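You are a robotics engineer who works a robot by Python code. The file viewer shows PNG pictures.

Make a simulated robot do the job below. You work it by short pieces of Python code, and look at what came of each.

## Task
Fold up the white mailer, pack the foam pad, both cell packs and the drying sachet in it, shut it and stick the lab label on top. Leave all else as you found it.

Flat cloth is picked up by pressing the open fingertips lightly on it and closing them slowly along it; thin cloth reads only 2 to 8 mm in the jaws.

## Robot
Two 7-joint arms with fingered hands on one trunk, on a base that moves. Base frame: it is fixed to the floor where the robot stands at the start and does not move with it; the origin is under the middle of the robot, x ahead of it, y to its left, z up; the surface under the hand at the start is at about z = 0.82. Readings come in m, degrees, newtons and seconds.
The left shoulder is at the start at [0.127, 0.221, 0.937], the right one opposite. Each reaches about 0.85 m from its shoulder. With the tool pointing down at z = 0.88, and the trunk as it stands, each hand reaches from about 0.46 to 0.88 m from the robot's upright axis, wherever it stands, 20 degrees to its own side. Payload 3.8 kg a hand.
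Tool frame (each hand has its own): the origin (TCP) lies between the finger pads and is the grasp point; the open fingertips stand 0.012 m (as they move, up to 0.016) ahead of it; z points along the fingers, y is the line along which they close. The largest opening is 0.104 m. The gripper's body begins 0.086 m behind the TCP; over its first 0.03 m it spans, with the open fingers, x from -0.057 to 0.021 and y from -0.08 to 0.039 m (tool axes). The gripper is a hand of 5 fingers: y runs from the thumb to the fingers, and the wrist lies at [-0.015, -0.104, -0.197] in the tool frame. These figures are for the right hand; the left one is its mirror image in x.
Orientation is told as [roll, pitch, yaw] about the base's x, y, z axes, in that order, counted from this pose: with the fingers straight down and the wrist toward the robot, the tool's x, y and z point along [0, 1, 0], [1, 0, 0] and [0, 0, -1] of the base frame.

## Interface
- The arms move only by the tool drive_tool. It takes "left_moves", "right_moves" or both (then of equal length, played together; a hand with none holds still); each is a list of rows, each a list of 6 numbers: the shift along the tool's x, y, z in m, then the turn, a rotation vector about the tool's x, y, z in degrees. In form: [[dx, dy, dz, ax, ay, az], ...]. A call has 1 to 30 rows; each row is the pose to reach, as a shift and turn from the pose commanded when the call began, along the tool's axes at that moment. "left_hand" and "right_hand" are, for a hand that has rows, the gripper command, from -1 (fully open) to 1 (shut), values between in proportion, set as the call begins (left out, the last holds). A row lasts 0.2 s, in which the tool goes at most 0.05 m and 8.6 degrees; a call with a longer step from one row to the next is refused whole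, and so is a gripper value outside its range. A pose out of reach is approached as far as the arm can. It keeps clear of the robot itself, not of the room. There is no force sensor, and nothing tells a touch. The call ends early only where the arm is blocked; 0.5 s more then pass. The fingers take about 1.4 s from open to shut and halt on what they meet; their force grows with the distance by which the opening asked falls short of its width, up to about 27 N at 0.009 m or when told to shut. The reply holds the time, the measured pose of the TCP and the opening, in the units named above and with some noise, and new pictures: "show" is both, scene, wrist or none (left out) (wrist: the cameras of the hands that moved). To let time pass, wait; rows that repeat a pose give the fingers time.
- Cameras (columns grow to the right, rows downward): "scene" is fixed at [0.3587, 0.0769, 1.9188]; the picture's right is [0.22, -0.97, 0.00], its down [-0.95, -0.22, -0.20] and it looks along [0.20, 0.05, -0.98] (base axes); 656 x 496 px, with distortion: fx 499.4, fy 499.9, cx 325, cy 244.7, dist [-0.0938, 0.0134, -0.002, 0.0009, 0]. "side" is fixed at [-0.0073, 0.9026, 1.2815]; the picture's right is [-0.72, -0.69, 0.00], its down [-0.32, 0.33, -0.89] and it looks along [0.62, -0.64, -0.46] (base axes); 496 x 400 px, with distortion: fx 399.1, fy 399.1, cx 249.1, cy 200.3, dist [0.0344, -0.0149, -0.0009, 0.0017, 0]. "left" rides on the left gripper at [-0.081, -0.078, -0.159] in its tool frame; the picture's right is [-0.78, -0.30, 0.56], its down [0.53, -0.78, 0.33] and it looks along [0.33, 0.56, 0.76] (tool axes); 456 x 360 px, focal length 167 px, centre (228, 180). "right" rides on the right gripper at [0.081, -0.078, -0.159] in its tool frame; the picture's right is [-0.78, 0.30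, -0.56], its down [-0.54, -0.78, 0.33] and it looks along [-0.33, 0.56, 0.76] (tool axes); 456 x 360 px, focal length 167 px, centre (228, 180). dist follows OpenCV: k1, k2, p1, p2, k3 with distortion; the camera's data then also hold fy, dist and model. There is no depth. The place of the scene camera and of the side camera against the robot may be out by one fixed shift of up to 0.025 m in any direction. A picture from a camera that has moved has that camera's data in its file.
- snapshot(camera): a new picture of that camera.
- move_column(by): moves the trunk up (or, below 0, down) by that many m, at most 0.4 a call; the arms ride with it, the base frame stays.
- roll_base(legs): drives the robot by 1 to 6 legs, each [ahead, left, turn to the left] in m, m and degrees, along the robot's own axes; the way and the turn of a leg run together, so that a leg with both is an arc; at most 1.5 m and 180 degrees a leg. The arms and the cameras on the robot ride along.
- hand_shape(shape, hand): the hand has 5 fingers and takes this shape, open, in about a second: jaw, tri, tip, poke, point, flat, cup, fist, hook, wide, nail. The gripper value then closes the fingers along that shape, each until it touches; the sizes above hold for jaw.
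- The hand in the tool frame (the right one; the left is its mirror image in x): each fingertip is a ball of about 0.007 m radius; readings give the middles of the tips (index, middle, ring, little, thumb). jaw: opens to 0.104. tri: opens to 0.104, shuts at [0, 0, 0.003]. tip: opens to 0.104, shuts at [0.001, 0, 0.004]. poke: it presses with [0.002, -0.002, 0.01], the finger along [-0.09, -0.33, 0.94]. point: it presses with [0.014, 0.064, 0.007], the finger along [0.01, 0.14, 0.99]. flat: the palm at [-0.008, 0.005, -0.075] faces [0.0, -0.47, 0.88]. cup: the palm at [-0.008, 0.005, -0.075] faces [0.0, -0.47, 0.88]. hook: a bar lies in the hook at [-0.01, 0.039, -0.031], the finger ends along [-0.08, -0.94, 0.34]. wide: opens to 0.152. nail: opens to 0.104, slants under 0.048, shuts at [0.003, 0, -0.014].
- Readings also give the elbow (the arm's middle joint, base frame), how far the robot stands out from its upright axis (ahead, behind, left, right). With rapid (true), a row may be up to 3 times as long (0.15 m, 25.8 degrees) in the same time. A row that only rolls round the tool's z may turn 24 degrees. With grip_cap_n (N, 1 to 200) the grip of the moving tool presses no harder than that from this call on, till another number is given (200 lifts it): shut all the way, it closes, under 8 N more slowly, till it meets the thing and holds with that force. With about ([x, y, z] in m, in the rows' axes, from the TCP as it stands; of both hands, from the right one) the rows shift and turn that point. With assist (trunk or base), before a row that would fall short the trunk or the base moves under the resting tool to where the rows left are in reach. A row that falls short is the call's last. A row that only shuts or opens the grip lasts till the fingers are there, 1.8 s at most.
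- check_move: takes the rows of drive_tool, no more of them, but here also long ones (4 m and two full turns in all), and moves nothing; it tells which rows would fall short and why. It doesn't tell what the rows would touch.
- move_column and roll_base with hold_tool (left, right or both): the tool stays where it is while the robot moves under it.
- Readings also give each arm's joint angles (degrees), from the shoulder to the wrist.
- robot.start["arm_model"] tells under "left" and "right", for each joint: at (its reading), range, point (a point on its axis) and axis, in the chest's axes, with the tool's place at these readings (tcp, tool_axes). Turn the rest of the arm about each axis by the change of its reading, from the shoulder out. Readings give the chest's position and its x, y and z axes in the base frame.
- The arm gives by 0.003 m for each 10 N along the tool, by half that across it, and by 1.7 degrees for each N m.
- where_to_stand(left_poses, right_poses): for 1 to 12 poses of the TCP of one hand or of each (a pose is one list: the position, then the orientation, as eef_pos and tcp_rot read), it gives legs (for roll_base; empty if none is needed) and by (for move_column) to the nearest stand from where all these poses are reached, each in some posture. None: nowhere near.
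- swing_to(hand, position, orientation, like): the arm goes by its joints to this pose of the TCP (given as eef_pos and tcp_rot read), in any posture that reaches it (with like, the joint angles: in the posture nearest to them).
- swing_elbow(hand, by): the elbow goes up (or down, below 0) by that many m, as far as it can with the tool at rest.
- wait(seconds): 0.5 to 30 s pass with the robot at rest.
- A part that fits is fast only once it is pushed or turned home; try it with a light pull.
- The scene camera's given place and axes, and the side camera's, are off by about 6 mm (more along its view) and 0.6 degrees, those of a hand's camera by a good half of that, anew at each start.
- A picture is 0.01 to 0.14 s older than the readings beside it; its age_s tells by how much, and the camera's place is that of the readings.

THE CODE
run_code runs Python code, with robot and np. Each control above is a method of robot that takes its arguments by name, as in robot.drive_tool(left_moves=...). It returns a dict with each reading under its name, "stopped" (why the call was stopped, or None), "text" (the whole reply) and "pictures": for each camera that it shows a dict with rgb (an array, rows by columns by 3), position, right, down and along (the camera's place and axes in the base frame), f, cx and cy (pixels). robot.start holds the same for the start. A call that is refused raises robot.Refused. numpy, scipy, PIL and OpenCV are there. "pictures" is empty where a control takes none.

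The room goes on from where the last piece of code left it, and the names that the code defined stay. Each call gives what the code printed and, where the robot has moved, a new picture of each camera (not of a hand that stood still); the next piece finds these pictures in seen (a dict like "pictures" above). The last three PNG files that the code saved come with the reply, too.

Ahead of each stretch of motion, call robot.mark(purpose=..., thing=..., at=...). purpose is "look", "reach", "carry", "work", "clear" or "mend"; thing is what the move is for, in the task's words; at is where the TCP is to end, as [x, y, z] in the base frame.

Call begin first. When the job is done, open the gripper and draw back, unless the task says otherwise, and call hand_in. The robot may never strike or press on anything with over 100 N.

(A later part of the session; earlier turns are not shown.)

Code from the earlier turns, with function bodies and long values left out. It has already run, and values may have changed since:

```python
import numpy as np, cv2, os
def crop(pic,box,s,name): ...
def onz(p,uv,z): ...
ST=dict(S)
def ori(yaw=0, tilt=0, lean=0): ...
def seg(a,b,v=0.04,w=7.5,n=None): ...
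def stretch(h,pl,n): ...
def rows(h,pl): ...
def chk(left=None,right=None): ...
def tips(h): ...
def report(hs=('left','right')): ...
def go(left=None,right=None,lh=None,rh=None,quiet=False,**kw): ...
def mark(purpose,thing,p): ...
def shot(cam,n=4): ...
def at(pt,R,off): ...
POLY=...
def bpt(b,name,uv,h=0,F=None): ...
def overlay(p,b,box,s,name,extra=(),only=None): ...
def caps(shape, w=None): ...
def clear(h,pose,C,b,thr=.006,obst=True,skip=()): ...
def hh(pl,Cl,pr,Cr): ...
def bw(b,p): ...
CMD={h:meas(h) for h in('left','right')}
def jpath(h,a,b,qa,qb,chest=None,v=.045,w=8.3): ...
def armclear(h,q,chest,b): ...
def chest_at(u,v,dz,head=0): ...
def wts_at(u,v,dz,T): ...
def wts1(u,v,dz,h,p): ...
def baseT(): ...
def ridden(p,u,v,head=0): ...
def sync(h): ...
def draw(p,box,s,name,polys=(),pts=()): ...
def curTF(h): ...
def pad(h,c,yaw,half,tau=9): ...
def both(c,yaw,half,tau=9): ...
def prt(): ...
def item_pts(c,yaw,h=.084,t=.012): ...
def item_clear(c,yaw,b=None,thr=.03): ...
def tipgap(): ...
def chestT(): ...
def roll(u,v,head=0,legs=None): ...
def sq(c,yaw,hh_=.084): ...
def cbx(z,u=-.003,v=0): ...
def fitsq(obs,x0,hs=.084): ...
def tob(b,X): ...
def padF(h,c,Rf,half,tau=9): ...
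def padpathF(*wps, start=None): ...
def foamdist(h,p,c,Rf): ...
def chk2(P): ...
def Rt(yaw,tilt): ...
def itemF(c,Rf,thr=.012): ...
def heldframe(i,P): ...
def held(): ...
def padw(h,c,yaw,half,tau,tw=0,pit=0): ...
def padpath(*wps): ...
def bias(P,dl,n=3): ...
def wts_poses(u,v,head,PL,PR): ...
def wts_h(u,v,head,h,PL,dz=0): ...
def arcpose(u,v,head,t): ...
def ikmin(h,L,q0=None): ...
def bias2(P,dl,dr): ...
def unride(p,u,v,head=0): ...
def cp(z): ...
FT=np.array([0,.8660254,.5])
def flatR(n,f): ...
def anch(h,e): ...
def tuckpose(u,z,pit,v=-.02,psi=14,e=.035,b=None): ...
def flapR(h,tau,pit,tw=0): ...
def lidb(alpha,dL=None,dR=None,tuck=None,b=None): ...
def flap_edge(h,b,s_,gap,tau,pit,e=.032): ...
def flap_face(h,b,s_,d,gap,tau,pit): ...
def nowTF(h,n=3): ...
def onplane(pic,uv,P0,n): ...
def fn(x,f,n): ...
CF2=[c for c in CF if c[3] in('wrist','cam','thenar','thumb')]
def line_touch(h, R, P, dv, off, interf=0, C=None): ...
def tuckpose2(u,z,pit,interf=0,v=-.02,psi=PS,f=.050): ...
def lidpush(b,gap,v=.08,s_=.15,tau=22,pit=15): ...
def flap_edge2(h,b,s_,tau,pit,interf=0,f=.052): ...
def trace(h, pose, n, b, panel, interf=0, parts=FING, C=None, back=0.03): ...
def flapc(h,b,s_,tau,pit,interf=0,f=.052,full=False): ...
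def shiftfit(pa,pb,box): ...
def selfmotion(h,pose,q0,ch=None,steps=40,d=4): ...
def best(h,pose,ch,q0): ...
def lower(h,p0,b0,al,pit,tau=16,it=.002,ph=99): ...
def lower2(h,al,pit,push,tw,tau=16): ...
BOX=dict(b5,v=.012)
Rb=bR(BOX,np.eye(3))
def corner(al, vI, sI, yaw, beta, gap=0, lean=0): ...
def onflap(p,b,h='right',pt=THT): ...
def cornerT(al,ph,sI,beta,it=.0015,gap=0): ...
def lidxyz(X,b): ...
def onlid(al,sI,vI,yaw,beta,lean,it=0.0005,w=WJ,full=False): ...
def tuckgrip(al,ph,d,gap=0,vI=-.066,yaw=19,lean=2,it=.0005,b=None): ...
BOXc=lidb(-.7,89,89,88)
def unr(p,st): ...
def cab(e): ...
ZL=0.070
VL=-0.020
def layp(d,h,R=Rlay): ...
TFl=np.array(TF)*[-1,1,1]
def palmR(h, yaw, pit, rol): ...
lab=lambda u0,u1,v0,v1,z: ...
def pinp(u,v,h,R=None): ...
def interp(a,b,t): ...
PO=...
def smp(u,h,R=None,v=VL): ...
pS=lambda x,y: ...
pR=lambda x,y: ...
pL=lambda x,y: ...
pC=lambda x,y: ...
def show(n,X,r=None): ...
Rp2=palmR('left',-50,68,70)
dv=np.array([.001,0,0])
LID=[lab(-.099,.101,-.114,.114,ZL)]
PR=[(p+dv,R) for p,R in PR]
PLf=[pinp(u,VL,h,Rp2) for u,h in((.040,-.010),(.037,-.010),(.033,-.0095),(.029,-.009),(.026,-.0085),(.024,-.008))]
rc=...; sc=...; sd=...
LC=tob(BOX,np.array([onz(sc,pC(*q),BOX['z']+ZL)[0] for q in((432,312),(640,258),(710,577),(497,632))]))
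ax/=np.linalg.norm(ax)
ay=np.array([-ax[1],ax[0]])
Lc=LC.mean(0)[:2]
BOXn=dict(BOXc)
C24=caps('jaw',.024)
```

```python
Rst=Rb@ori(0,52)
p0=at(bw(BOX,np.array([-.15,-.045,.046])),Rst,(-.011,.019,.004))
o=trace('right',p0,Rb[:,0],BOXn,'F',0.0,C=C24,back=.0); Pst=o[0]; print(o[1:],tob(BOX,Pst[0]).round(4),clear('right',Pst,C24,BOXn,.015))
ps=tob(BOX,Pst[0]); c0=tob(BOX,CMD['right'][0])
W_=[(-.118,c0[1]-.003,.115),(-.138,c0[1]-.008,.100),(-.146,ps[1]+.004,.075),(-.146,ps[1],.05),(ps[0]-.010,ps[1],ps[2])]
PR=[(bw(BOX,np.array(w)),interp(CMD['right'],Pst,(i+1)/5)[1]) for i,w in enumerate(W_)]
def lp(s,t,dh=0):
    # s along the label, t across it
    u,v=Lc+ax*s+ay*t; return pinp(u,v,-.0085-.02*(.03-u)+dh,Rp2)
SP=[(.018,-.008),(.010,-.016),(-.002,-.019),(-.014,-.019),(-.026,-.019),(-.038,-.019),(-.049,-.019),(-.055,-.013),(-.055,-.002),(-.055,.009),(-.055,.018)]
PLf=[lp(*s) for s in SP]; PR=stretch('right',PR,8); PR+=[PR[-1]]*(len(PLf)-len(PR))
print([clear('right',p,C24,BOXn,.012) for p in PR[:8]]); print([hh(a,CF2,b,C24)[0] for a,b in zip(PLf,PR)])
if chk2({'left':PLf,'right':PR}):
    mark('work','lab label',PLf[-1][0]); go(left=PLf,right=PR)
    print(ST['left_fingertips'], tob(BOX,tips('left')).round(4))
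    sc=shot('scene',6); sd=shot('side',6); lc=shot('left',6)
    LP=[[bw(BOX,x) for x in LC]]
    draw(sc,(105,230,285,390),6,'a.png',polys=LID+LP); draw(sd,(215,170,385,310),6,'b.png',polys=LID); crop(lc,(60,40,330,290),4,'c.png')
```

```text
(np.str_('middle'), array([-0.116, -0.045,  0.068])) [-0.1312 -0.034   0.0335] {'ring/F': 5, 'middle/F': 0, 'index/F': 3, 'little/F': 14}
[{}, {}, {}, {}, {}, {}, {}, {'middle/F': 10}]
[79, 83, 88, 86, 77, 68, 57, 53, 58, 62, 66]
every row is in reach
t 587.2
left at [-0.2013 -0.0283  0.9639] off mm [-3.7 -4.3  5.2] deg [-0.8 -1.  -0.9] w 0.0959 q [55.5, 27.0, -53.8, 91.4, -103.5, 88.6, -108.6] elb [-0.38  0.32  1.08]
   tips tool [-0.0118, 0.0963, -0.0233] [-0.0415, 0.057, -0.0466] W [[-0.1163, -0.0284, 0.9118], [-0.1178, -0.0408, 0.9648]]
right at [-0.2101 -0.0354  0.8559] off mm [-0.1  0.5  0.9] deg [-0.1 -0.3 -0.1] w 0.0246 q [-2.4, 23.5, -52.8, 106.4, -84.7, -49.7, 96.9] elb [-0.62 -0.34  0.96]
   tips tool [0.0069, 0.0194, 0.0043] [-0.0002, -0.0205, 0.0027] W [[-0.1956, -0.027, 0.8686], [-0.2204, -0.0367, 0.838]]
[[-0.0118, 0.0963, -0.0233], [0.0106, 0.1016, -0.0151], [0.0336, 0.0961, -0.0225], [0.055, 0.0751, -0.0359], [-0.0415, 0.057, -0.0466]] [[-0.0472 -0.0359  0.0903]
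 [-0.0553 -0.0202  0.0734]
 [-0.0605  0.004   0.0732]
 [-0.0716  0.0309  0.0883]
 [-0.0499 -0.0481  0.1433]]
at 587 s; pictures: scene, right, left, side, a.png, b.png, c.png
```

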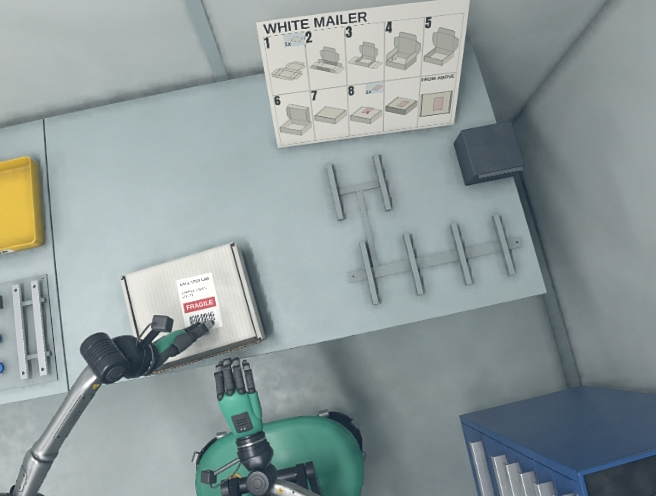

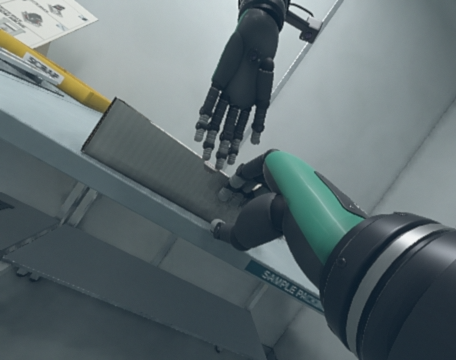

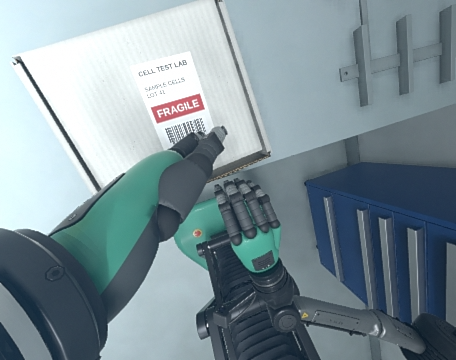

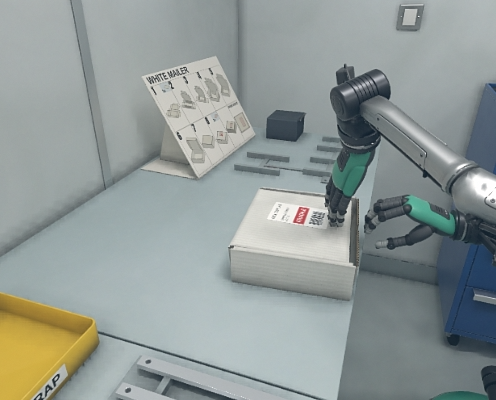

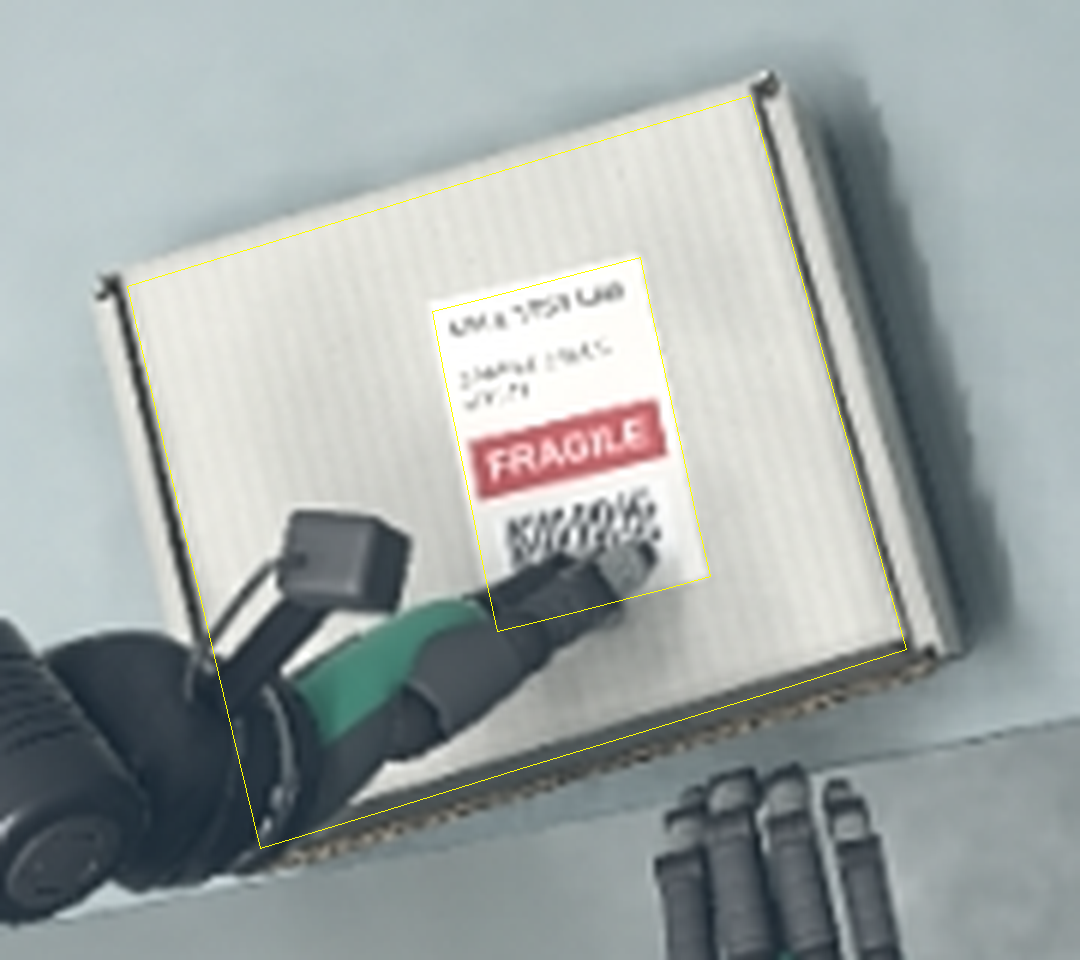

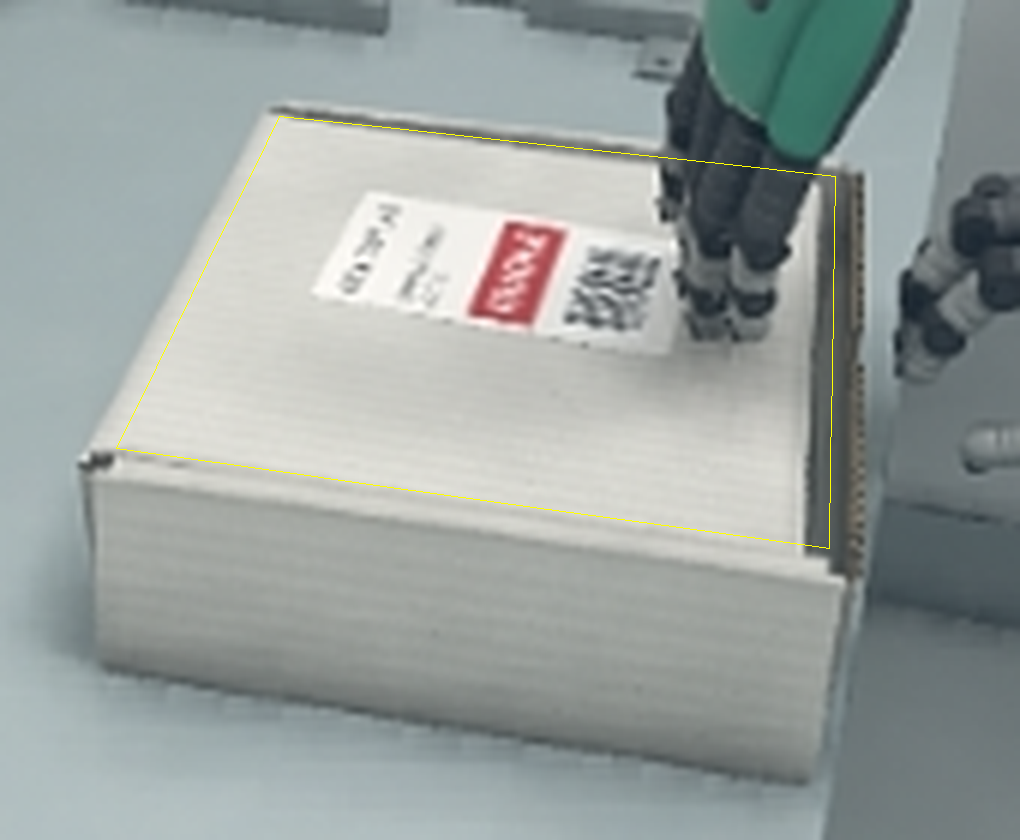

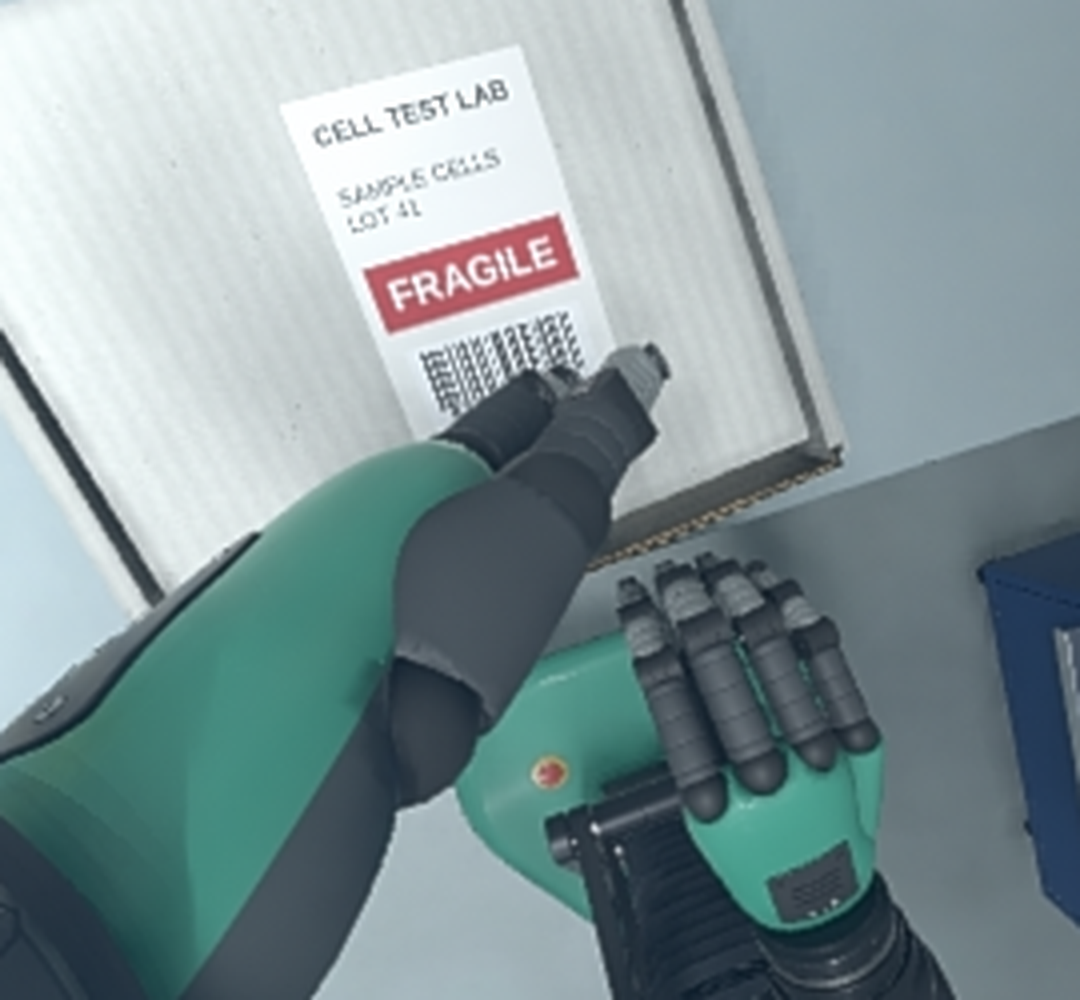

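```python
Lc=Lc+[.002,0]
SP=[(-.056,.018,.008),(-.052,.016,.018),(-.035,.010,.024),(-.010,.001,.025),(.016,-.009,.023),(.034,-.016,.018),(.042,-.018,.010),(.043,-.018,.003),(.043,-.016,.001),(.043,-.005,.001),(.043,.007,.001),(.041,.017,.001),(.033,.021,.001),(.021,.021,.001),(.008,.021,.001),(-.005,.021,.001),(-.018,.021,.001),(-.031,.021,.001),(-.043,.021,.001),(-.052,.021,.002),(-.054,.021,.012),(-.048,.019,.026),(-.034,.016,.034)]
PLf=[lp(*s) for s in SP]
print(min(hh(a,CF2,CMD['right'],C24)[0] for a in PLf)); chk(left=PLf)
mark('work','lab label',PLf[-1][0]); go(left=PLf)
print(ST['left_fingertips'], tob(BOX,tips('left')).round(4))
sc=shot('scene',6); sd=shot('side',6); lc=shot('left',6)
draw(sc,(105,230,285,390),6,'a.png',polys=LID+LP); draw(sd,(215,170,385,310),6,'b.png',polys=LID); crop(lc,(20,20,330,290),3.5,'c.png')
```

```text
67
left every row is in reach
left fingertips at the last pose, as now bent (base frame): [[0.365, 0.324, 0.94], [0.35, 0.332, 0.923], [0.332, 0.351, 0.923], [0.309, 0.368, 0.939], [0.369, 0.312, 0.993]]
t 592.4
left at [-0.1748 -0.0243  0.9934] off mm [-0.3  0.5  0.2] deg [ 0.1  0.3 -0.3] w 0.0959 q [61.1, 24.5, -53.4, 85.2, -101.0, 92.1, -109.1] elb [-0.37  0.3   1.1 ]
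   tips tool [-0.0118, 0.0963, -0.0233] [-0.0415, 0.057, -0.0466] W [[-0.0909, -0.0226, 0.9394], [-0.0911, -0.0359, 0.9923]]
[[-0.0118, 0.0963, -0.0233], [0.0104, 0.1056, -0.0187], [0.033, 0.0979, -0.0237], [0.055, 0.0751, -0.0359], [-0.0415, 0.057, -0.0466]] [[-0.0214 -0.0326  0.1179]
 [-0.0249 -0.0156  0.1006]
 [-0.0333  0.0073  0.1013]
 [-0.0466  0.034   0.1176]
 [-0.0229 -0.0458  0.1708]]
at 592 s; pictures: scene, left, side, a.png, b.png, c.png
```

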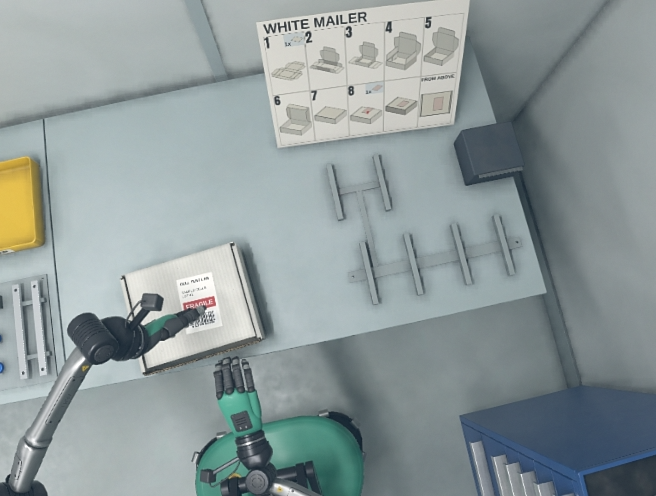

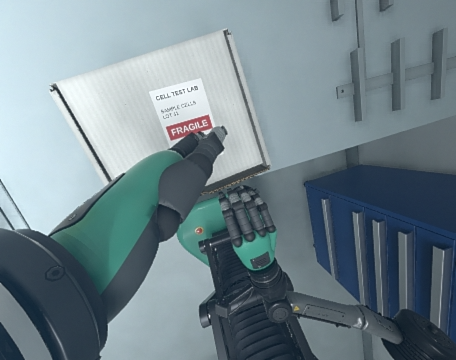

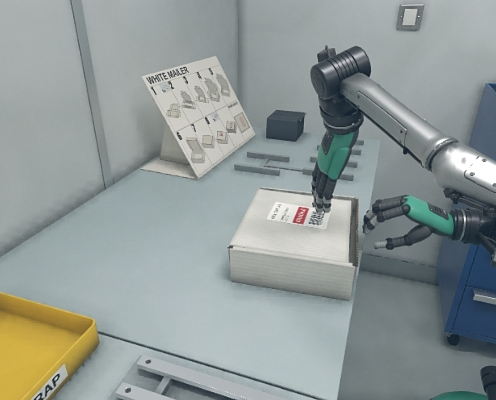

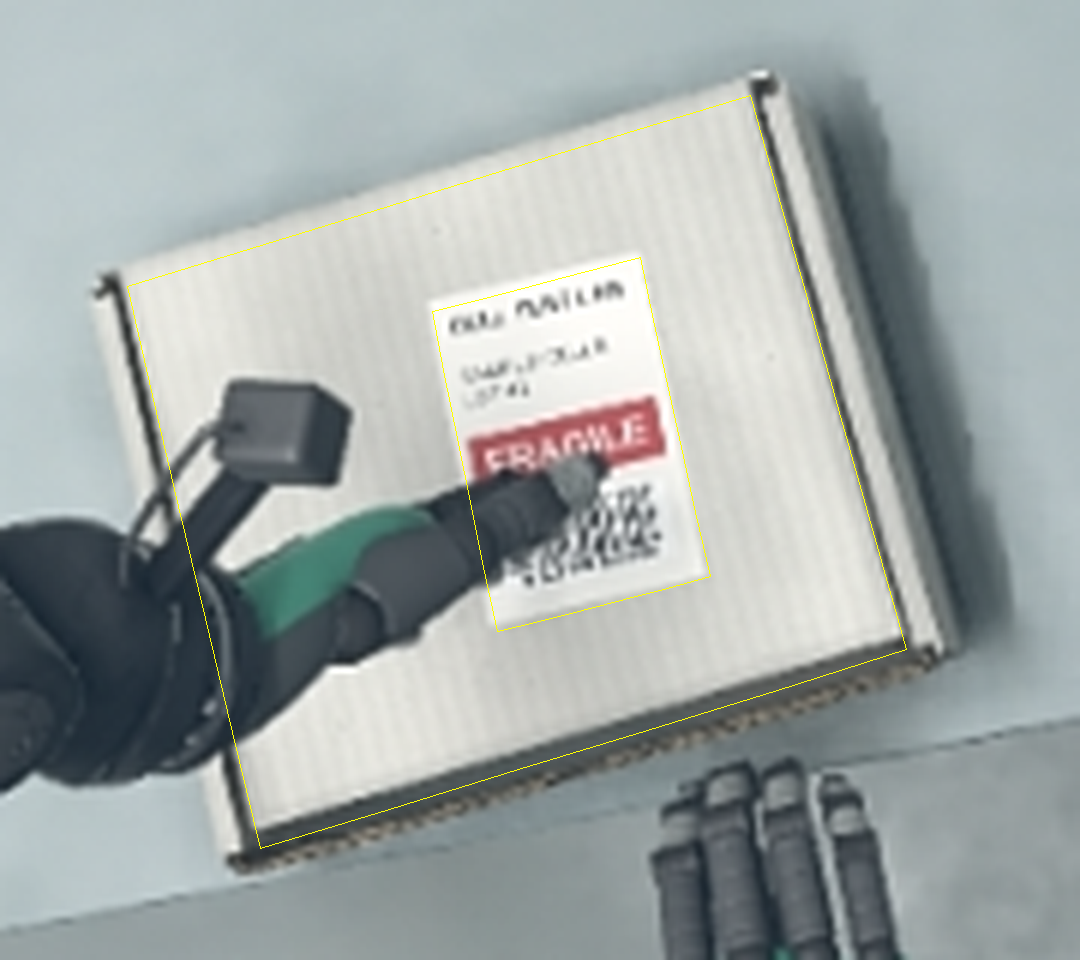

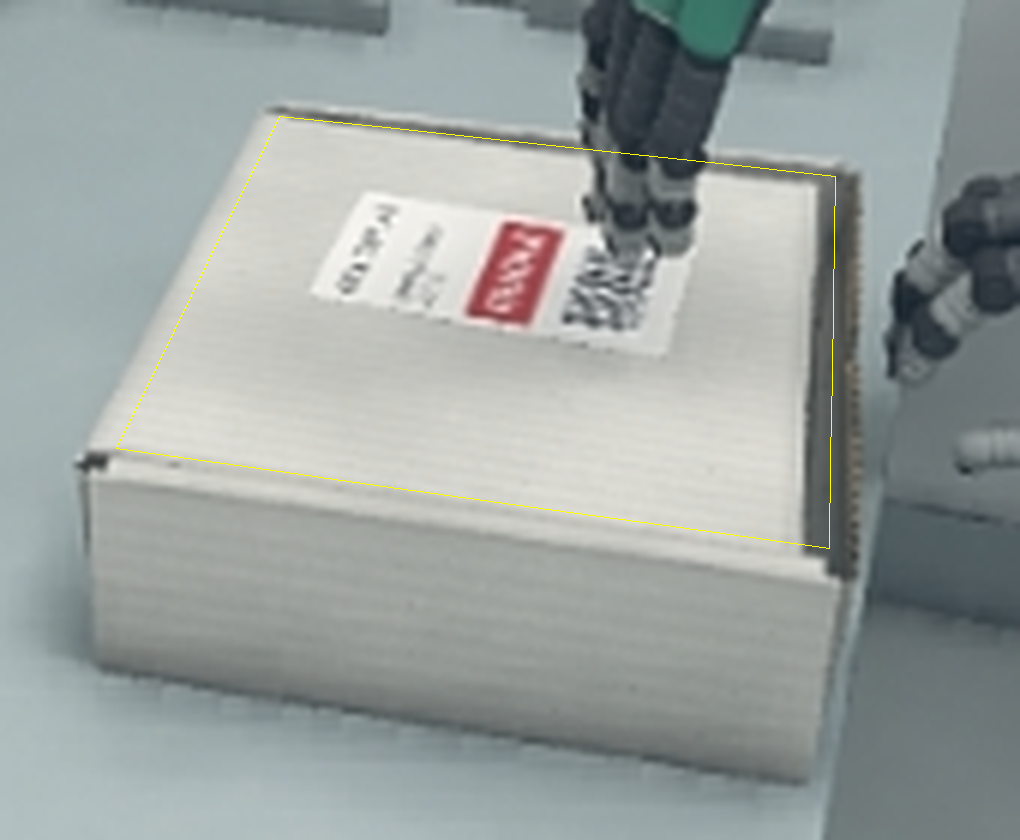

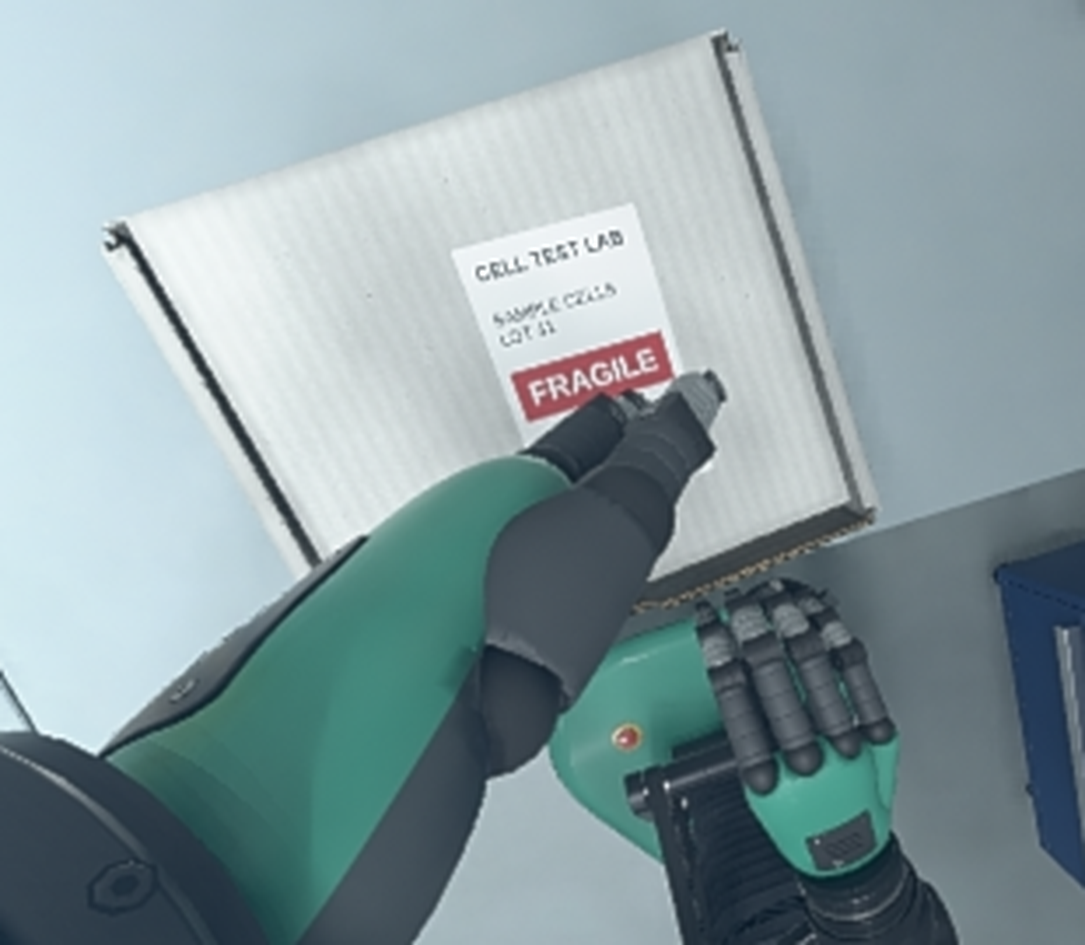

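```python
BOXn=dict(BOXc); BOXn['u']+=.0008; BOXn['B']=82.5; BOXn['lid']=180+1.7-82.5
Rbk=palmR('left',-60,66,55)
p0=pinp(.15,-.025,-.029,Rbk); o=trace('left',p0,-Rb[:,0],BOXn,'B',0.0,C=CF2,back=0.); Pb=o[0]; print(o[1:],clear('left',Pb,CF2,BOXn,.015))
ub=tob(BOX,Pb[0]+Rbk@(TFl[1]+TFl[2])/2)[0]; print('ub',ub)
Rm=lambda t:interp((np.zeros(3),Rp2),(np.zeros(3),Rbk),t)[1]
WL=[(-.008,-.008,.030,.15),(.025,-.013,.033,.35),(.062,-.018,.032,.6),(.098,-.022,.026,.8),(ub+.004,-.025,.013,.95),(ub+.013,-.025,-.004,1),(ub+.012,-.025,-.020,1),(ub+.006,-.025,-.029,1),(ub,-.025,-.029,1),(ub-.005,-.025,-.029,1),(ub-.010,-.025,-.029,1),(ub-.015,-.025,-.029,1),(ub-.019,-.025,-.029,1)]
PLf=[pinp(u,v,h,Rm(t)) for u,v,h,t in WL]
print([clear('left',p,CF2,BOXn,.006) for p in PLf[:9]])
Pst2=(Pst[0]+Rb[:,0]*.001,Rst)
PR=[CMD['right']]*3+seg(CMD['right'],Pst2,n=5); PR+=[PR[-1]]*(len(PLf)-len(PR))
if chk2({'left':PLf,'right':PR}):
    mark('mend','white mailer',PLf[-1][0]); go(left=PLf,right=PR)
    print(ST['left_fingertips'], tob(BOX,tips('left')).round(4)); print(ST['right_fingertips'], tob(BOX,tips('right')).round(4))
    sc=shot('scene',6); sd=shot('side',6); lc=shot('left',6)
    draw(sc,(105,230,285,390),6,'a.png',polys=LID+LP); draw(sd,(215,170,385,310),6,'b.png',polys=LID); crop(lc,(80,90,350,340),4,'c.png')
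```

```text
(np.str_('index'), array([ 0.119, -0.053,  0.064])) {'ring/B': 8, 'middle/B': 9, 'index/B': 0, 'little/B': 4, 'ring/lid': 10, 'middle/lid': 10, 'index/lid': 2, 'little/lid': 6}
ub 0.12676757741748662
[{}, {}, {}, {}, {}, {}, {}, {'index/B': 6}, {'little/B': 4, 'index/B': 0, 'little/lid': 6, 'index/lid': 2}]
left hand would fall short: row 4, 5, 6, 7, 8, 9, 10, 11, 12, 13 (row 4: the arm is stretched; short by 0.008 m and 1.0 degrees; the last pose is in reach with the trunk moved by -0.1 m; with assist the robot looks for a place from which the rows are in reach)
at 592 s; pictures: scene, side
```

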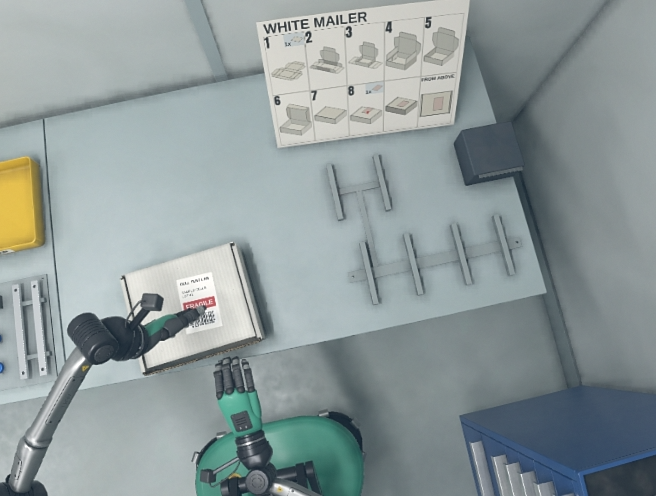

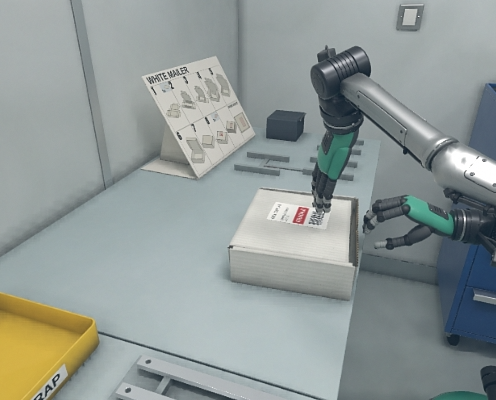

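```python
for yaw,pit,rol,v in((-50,60,50,-.025),(-50,60,45,-.01),(-45,58,45,-.015),(-40,60,40,-.015),(-40,55,45,-.015),(-35,60,35,-.015),(-50,52,50,-.015),(-55,55,50,0)):
    R_=palmR('left',yaw,pit,rol); X=TFl@R_.T@Rb
    o=trace('left',pinp(.17,v,-.032,R_),-Rb[:,0],BOXn,'B',0.0,C=CF2,back=0.); ub=tob(BOX,o[0][0]+R_@(TFl[1]+TFl[2])/2)[0]
    L_=seg(CMD['left'],pinp(ub,v,.015,R_))+[pinp(ub+.008,v,-.01,R_),pinp(ub+.006,v,-.032,R_),pinp(ub-.02,v,-.032,R_)]
    t=robot.check_move(left_moves=rows('left',L_))['text'].split('\n')[0][:110]
    print(yaw,pit,rol,v,'lean',round(np.degrees(np.arctan2((Rb.T@R_@FT)[0],-(R_@FT)[2]))),'ub',round(ub,3),o[1:],{k:x for k,x in clear('left',o[0],CF2,BOXn,.012).items() if k.endswith('/B')},t,ikmin('left',L_)[-3][0])
```

```text
-50 60 50 -0.025 lean 20 ub 0.128 (np.str_('little'), array([0.119, 0.018, 0.063])) {'ring/B': 6, 'middle/B': 8, 'index/B': 2, 'little/B': 0} left hand would fall short: row 4, 5, 6 (row 4: the arm is stretched; short by 0.007 m and 1.0 degrees; anothe [87, -15, -56, -10, -103, 79, -177]
-50 60 45 -0.01 lean 20 ub 0.128 (np.str_('index'), array([ 0.119, -0.038,  0.062])) {'ring/B': 7, 'middle/B': 8, 'index/B': 0, 'little/B': 3} left hand would fall short: row 5, 6 (row 5: joint 7 at its end (1 is at the shoulder); short by 0.026 m and 0 [79, 0, -58, 19, -105, 83, -169]
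-45 58 45 -0.015 lean 24 ub 0.129 (np.str_('little'), array([0.119, 0.03 , 0.068])) {'ring/B': 6, 'middle/B': 9, 'index/B': 3, 'little/B': 0} left hand would fall short: row 5, 6 (row 5: the arm is stretched; short by 0.005 m and 0.0 degrees; another p [83, -8, -56, 4, -104, 77, -172]
-40 60 40 -0.015 lean 24 ub 0.13 (np.str_('little'), array([0.119, 0.028, 0.07 ])) {'ring/B': 6, 'middle/B': 9, 'index/B': 4, 'little/B': 0} left hand would fall short: row 5, 6 (row 5: the arm is stretched; short by 0.008 m and 0.0 degrees; another p [84, -10, -58, 3, -106, 77, -170]
-40 55 45 -0.015 lean 28 ub 0.135 (np.str_('little'), array([0.12 , 0.031, 0.071])) {'ring/B': 9, 'index/B': 10, 'little/B': 0} every row is in reach [74, 4, -56, 31, -107, 76, -156]
-35 60 35 -0.015 lean 25 ub 0.131 (np.str_('little'), array([0.119, 0.026, 0.066])) {'ring/B': 7, 'middle/B': 10, 'index/B': 5, 'little/B': 0} left hand would fall short: row 6 (row 6: the arm is stretched; short by 0.011 m and 0.0 degrees; another post [82, -7, -59, 11, -108, 77, -164]
-50 52 50 -0.015 lean 27 ub 0.13 (np.str_('little'), array([0.12 , 0.036, 0.072])) {'ring/B': 6, 'middle/B': 9, 'index/B': 3, 'little/B': 0} every row is in reach [74, 5, -53, 29, -103, 77, -166]
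-55 55 50 0 lean 22 ub 0.129 (np.str_('index'), array([ 0.119, -0.026,  0.064])) {'ring/B': 8, 'middle/B': 8, 'index/B': 0, 'little/B': 4} left hand would fall short: row 5, 6 (row 5: joint 7 at its end (1 is at the shoulder); short by 0.016 m and 0 [77, 3, -55, 21, -102, 82, -174]
at 592 s; pictures: scene, side
```

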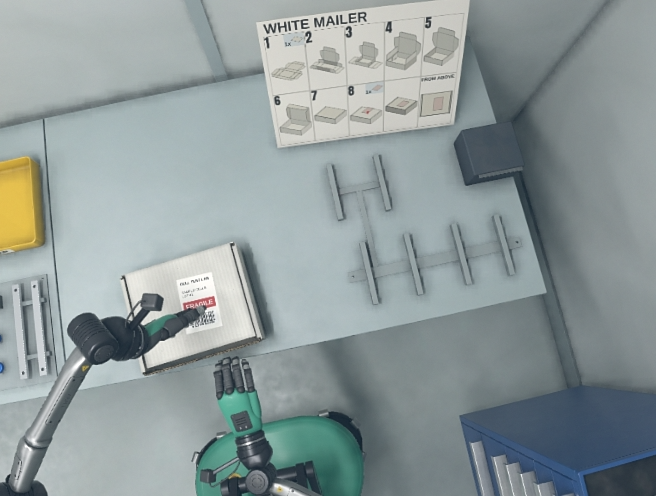

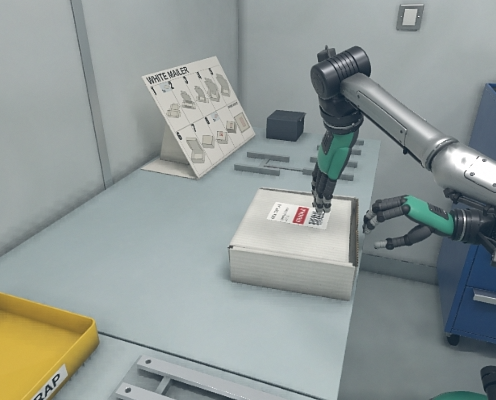

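```python
Rbk=palmR('left',-47,52,47); vb=-.018; hb=-.034
o=trace('left',pinp(.17,vb,hb,Rbk),-Rb[:,0],BOXn,'B',0.0,C=CF2,back=0.); ub=tob(BOX,o[0][0]+Rbk@(TFl[1]+TFl[2])/2)[0]; print(ub,o[1:],clear('left',o[0],CF2,BOXn,.015))
WL=[(-.008,-.006,.030,.15),(.025,-.010,.032,.38),(.060,-.013,.030,.62),(.095,-.016,.022,.85),(ub-.008,vb,.008,1),(ub+.003,vb,-.008,1),(ub+.006,vb,-.023,1),(ub+.003,vb,hb,1),(ub-.002,vb,hb,1),(ub-.007,vb,hb,1),(ub-.012,vb,hb,1),(ub-.017,vb,hb,1),(ub-.021,vb,hb,1)]
PLf=[pinp(u,v,h,Rm(t)) for u,v,h,t in WL]
print([clear('left',p,CF2,BOXn,.006) for p in PLf[:9]])
Pst2=(Pst[0]+Rb[:,0]*.001+Rb[:,1]*.012,Rst)
PR=[CMD['right']]*3+seg(CMD['right'],Pst2,n=5); PR+=[PR[-1]]*(len(PLf)-len(PR))
if chk2({'left':PLf,'right':PR}):
    mark('mend','white mailer',PLf[-1][0]); go(left=PLf,right=PR)
    print(ST['left_fingertips'], tob(BOX,tips('left')).round(4)); print(ST['right_fingertips'], tob(BOX,tips('right')).round(4))
    sc=shot('scene',6); sd=shot('side',6); lc=shot('left',6)
    draw(sc,(105,230,285,390),6,'a.png',polys=LID+LP); draw(sd,(215,170,385,310),6,'b.png',polys=LID); crop(lc,(80,90,350,340),4,'c.png')
```

```text
0.13171583556918764 (np.str_('little'), array([0.12 , 0.032, 0.071])) {'ring/B': 6, 'middle/B': 9, 'index/B': 4, 'little/B': 0, 'ring/lid': 7, 'middle/lid': 10, 'index/lid': 5, 'little/lid': 1}
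[{}, {}, {}, {}, {}, {}, {}, {'little/B': 3, 'little/lid': 4}, {'ring/B': 4, 'index/B': 2, 'little/B': -2, 'ring/lid': 5, 'index/lid': 3, 'little/lid': -1}]
every row is in reach
t 595.5
left at [-0.0569  0.0044  0.9061] off mm [1.3 0.8 0. ] deg [ 0. -0. -0.] w 0.0959 q [65.3, 12.5, -54.3, 48.5, -106.9, 75.2, -156.3] elb [-0.34  0.24  1.11]
   tips tool [-0.0118, 0.0963, -0.0233] [-0.0415, 0.057, -0.0466] W [[0.0366, -0.0221, 0.8836], [0.0155, -0.0299, 0.9332]]
right at [-0.2001 -0.0215  0.8534] off mm [ 0.2  1.3 -1.6] deg [-0.2 -0.3 -0.2] w 0.0249 q [-0.8, 20.7, -53.3, 103.9, -84.9, -49.6, 96.3] elb [-0.61 -0.32  0.95]
   tips tool [0.0069, 0.0194, 0.0043] [-0.0002, -0.0205, 0.0027] W [[-0.1855, -0.0132, 0.8661], [-0.2104, -0.0228, 0.8355]]
[[-0.0118, 0.0963, -0.0233], [0.0099, 0.1056, -0.0195], [0.033, 0.0979, -0.0237], [0.0552, 0.0782, -0.0395], [-0.0415, 0.057, -0.0466]] [[ 0.1056 -0.0448  0.0621]
 [ 0.1133 -0.0299  0.045 ]
 [ 0.1119 -0.0055  0.0414]
 [ 0.1073  0.0259  0.0527]
 [ 0.0838 -0.0505  0.1117]]
[[0.0069, 0.0194, 0.0043], [-0.0111, 0.018, 0.0028], [-0.0278, 0.0187, 0.0001], [-0.0431, 0.0206, -0.0118], [-0.0002, -0.0205, 0.0027]] [[-0.1146 -0.0139  0.0446]
 [-0.1167 -0.0319  0.0445]
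 [-0.1185 -0.0485  0.0467]
 [-0.1268 -0.0638  0.0556]
 [-0.1403 -0.0209  0.014 ]]
at 596 s; pictures: scene, right, left, side, a.png, b.png, c.png
```

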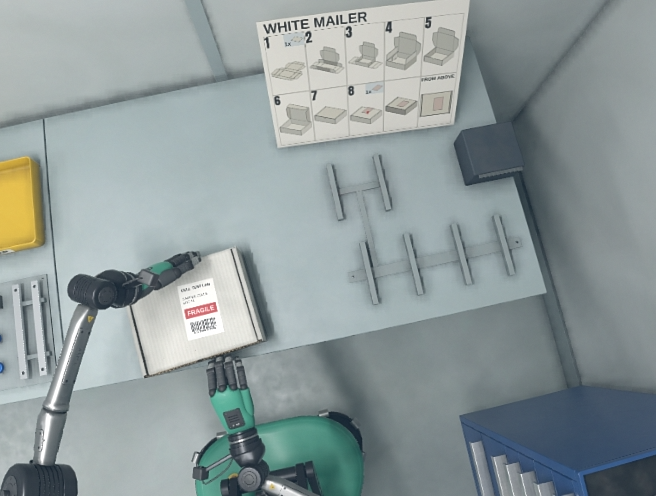

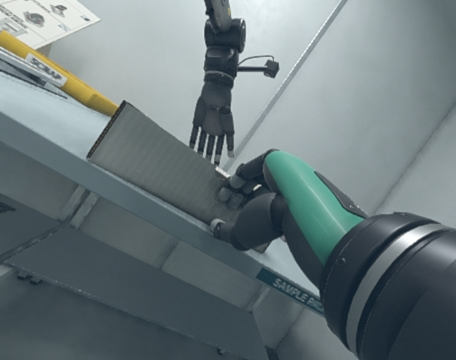

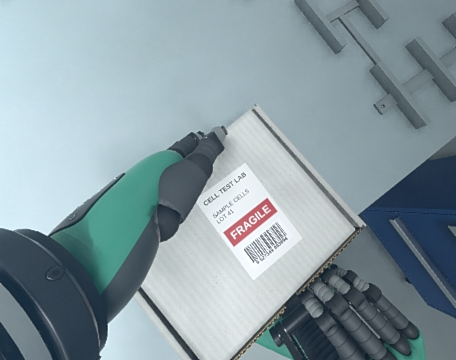

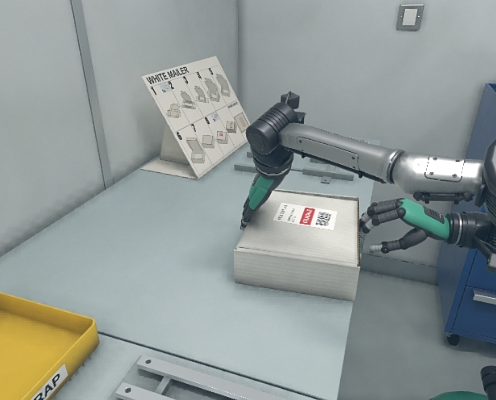

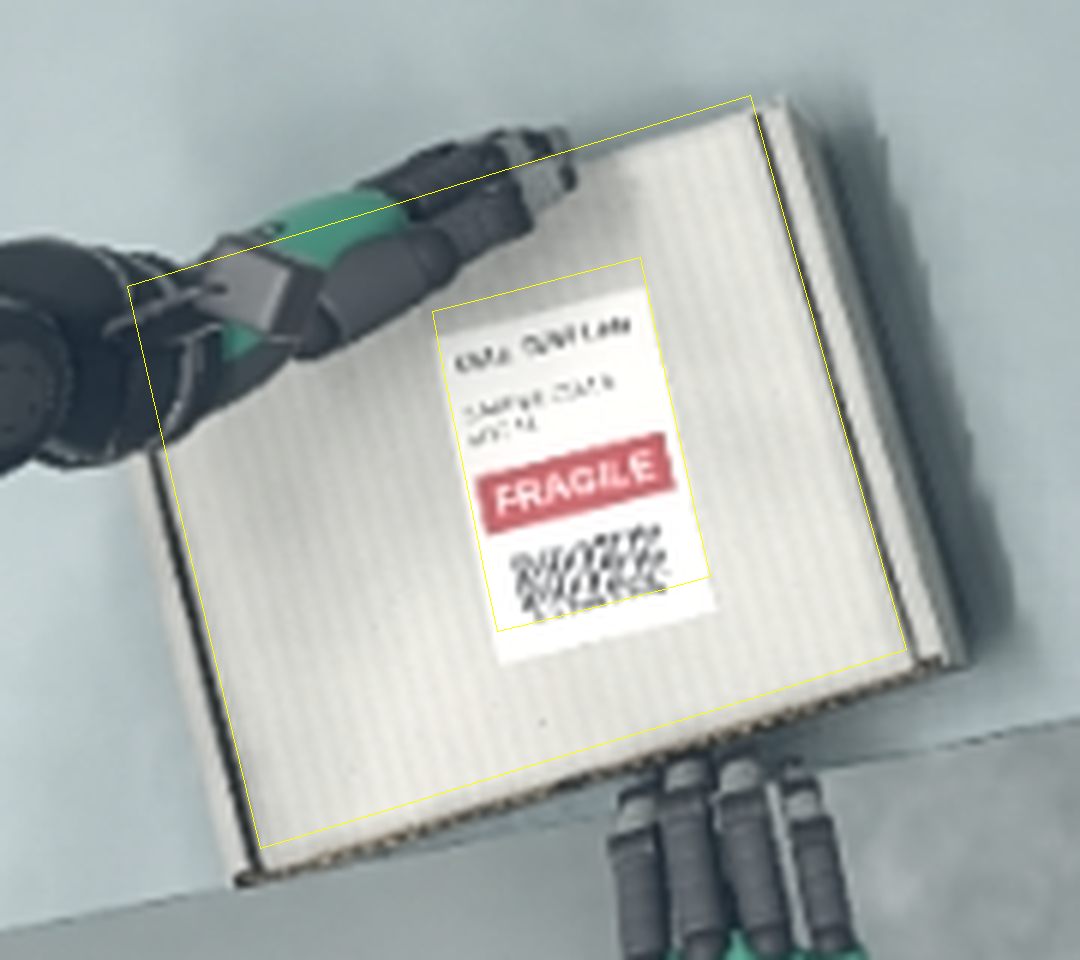

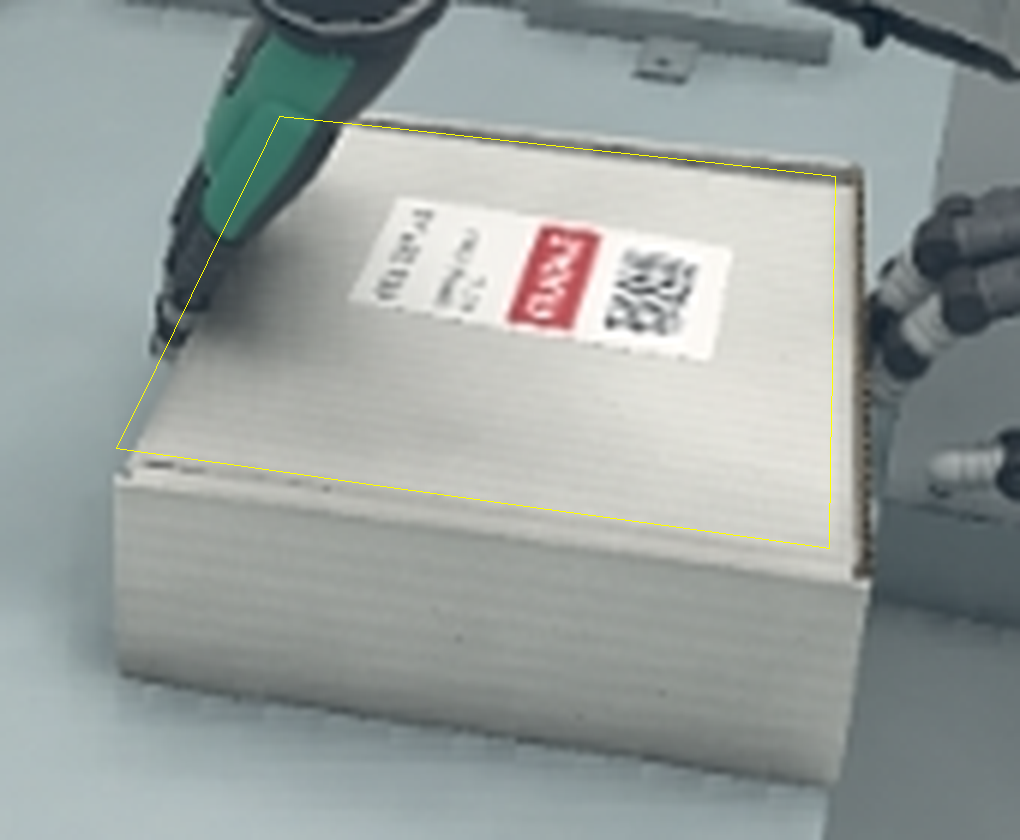

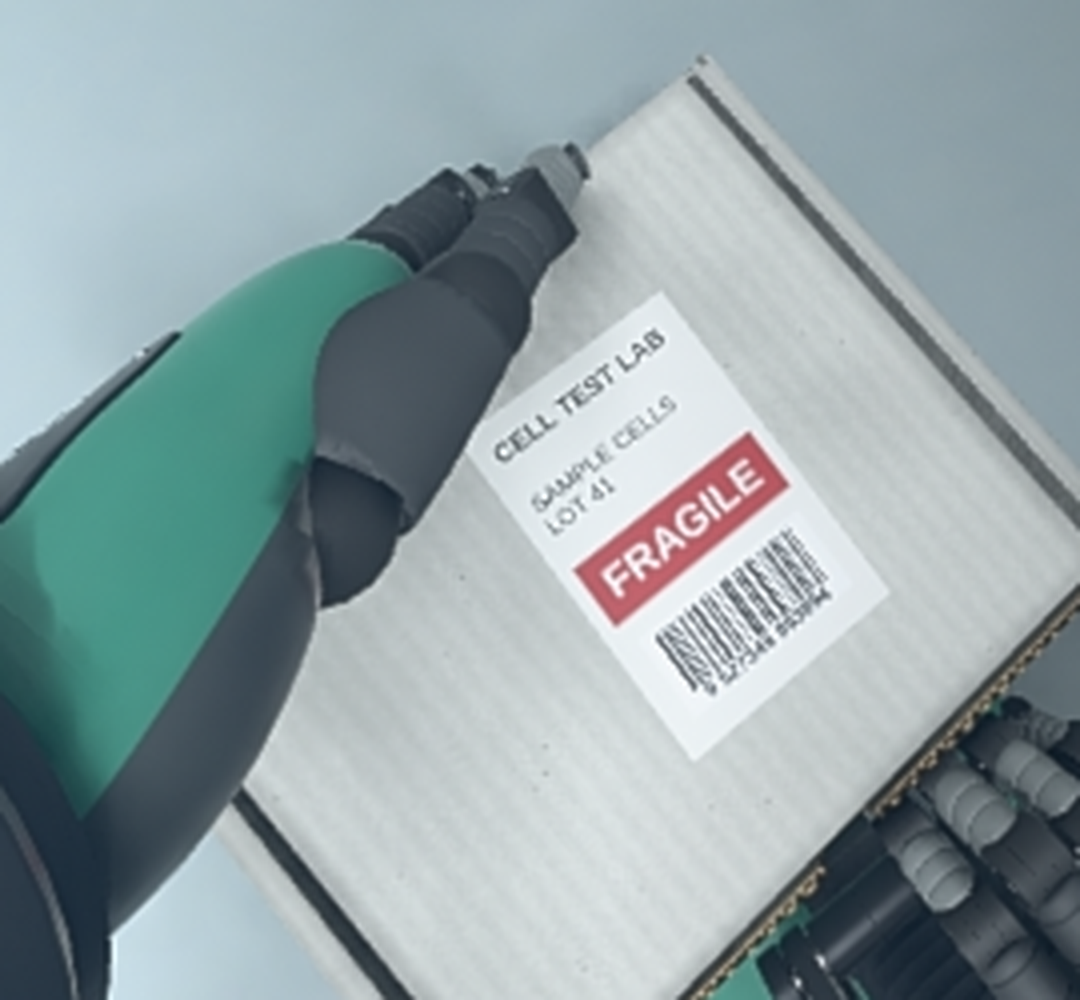

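```python
U=Rb[:,0]; Z=np.array([0,0,1.])
l0,r0=CMD['left'],CMD['right']
PLf=[(l0[0]+U*d,l0[1]) for d in(.003,.008,.014,.019,.022,.026)]
PR=[(r0[0]+U*d+Z*z,r0[1]) for d,z in((.003,.002),(.008,.003),(.014,.003),(.019,.003),(.021,.003),(.018,.003))]
PLf+=[(l0[0]+U*d+Z*z,l0[1]) for d,z in((.027,.010),(.022,.026),(.012,.048),(-.002,.072))]
PR+=[(r0[0]+U*d+Z*z+Rb[:,1]*v,r0[1]) for d,z,v in((.008,.006,0),(-.003,.018,-.004),(-.010,.040,-.014),(-.012,.068,-.032))]
BOXf=dict(BOXc); BOXf.update(u=BOX['u']-.006+.021*U[0],v=BOX['v']+.021*U[1],B=90,F=90,lid=91)
print([clear('left',p,CF2,BOXf,.004) for p in PLf[5:]]); print([clear('right',p,C24,BOXf,.006) for p in PR[4:]])
if chk2({'left':PLf,'right':PR}):
    mark('work','white mailer',PR[4][0]); go(left=PLf[:5],right=PR[:5])
    sd=shot('side',4); crop(sd,(205,170,385,310),5.5,'c.png')
    mark('clear','white mailer',PR[-1][0]); go(left=PLf[5:],right=PR[5:])
    sc=shot('scene',6); sd=shot('side',6)
    crop(sc,(105,220,285,390),6,'a.png'); crop(sd,(205,170,385,310),5.5,'b.png')
```

```text
[{'little/B': 0, 'index/B': 4, 'little/lid': 1}, {'little/B': 2, 'little/lid': 3}, {'little/B': 1, 'little/lid': 1}, {}, {}]
[{'ring/F': 2, 'middle/F': -2, 'index/F': -1, 'middle/lid': 4, 'ring/tuck': 6, 'middle/tuck': 3, 'index/tuck': 3}, {'ring/F': 5, 'middle/F': 1, 'index/F': 2, 'middle/tuck': 6, 'index/tuck': 6}, {}, {}, {}, {}]
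every row is in reach
t 597.0
left at [-0.0365  0.007   0.9059] off mm [-0.2  1.2 -0.2] deg [ 0.3 -0.1  0. ] w 0.0959 q [69.8, 6.6, -54.0, 34.3, -105.8, 74.1, -163.1] elb [-0.33  0.21  1.13]
   tips tool [-0.0118, 0.0963, -0.0233] [-0.0415, 0.057, -0.0466] W [[0.0571, -0.0193, 0.8834], [0.0358, -0.0274, 0.9329]]
right at [-0.1809 -0.0209  0.8565] off mm [-1.6 -0.2 -1.5] deg [-0.1 -0.2 -0.4] w 0.0239 q [1.5, 19.2, -52.1, 101.8, -83.0, -48.1, 95.5] elb [-0.6  -0.31  0.95]
   tips tool [0.0062, 0.0188, 0.0036] [-0.0002, -0.0205, 0.0027] W [[-0.1672, -0.0134, 0.8691], [-0.1913, -0.0221, 0.8386]]
t 599.4
left at [-0.0616  0.0037  0.9778] off mm [-1.4  0.3 -0.3] deg [ 0.   0.3 -0.1] w 0.0959 q [69.7, 15.5, -53.7, 56.2, -104.7, 81.9, -149.6] elb [-0.34  0.26  1.14]
   tips tool [-0.0118, 0.0963, -0.0233] [-0.0415, 0.057, -0.0466] W [[0.0318, -0.0228, 0.9547], [0.0109, -0.0307, 1.0045]]
right at [-0.2087 -0.0543  0.9227] off mm [ 0.4  1.6 -0.3] deg [-0.2 -0.1 -0.2] w 0.0244 q [-4.5, 27.9, -49.0, 121.1, -73.6, -49.5, 83.5] elb [-0.62 -0.36  0.97]
   tips tool [0.0063, 0.0187, 0.0039] [-0.0002, -0.0205, 0.0027] W [[-0.1948, -0.0466, 0.935], [-0.2191, -0.0555, 0.9049]]
at 599 s; pictures: scene, right, left, side, c.png, a.png, b.png
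```

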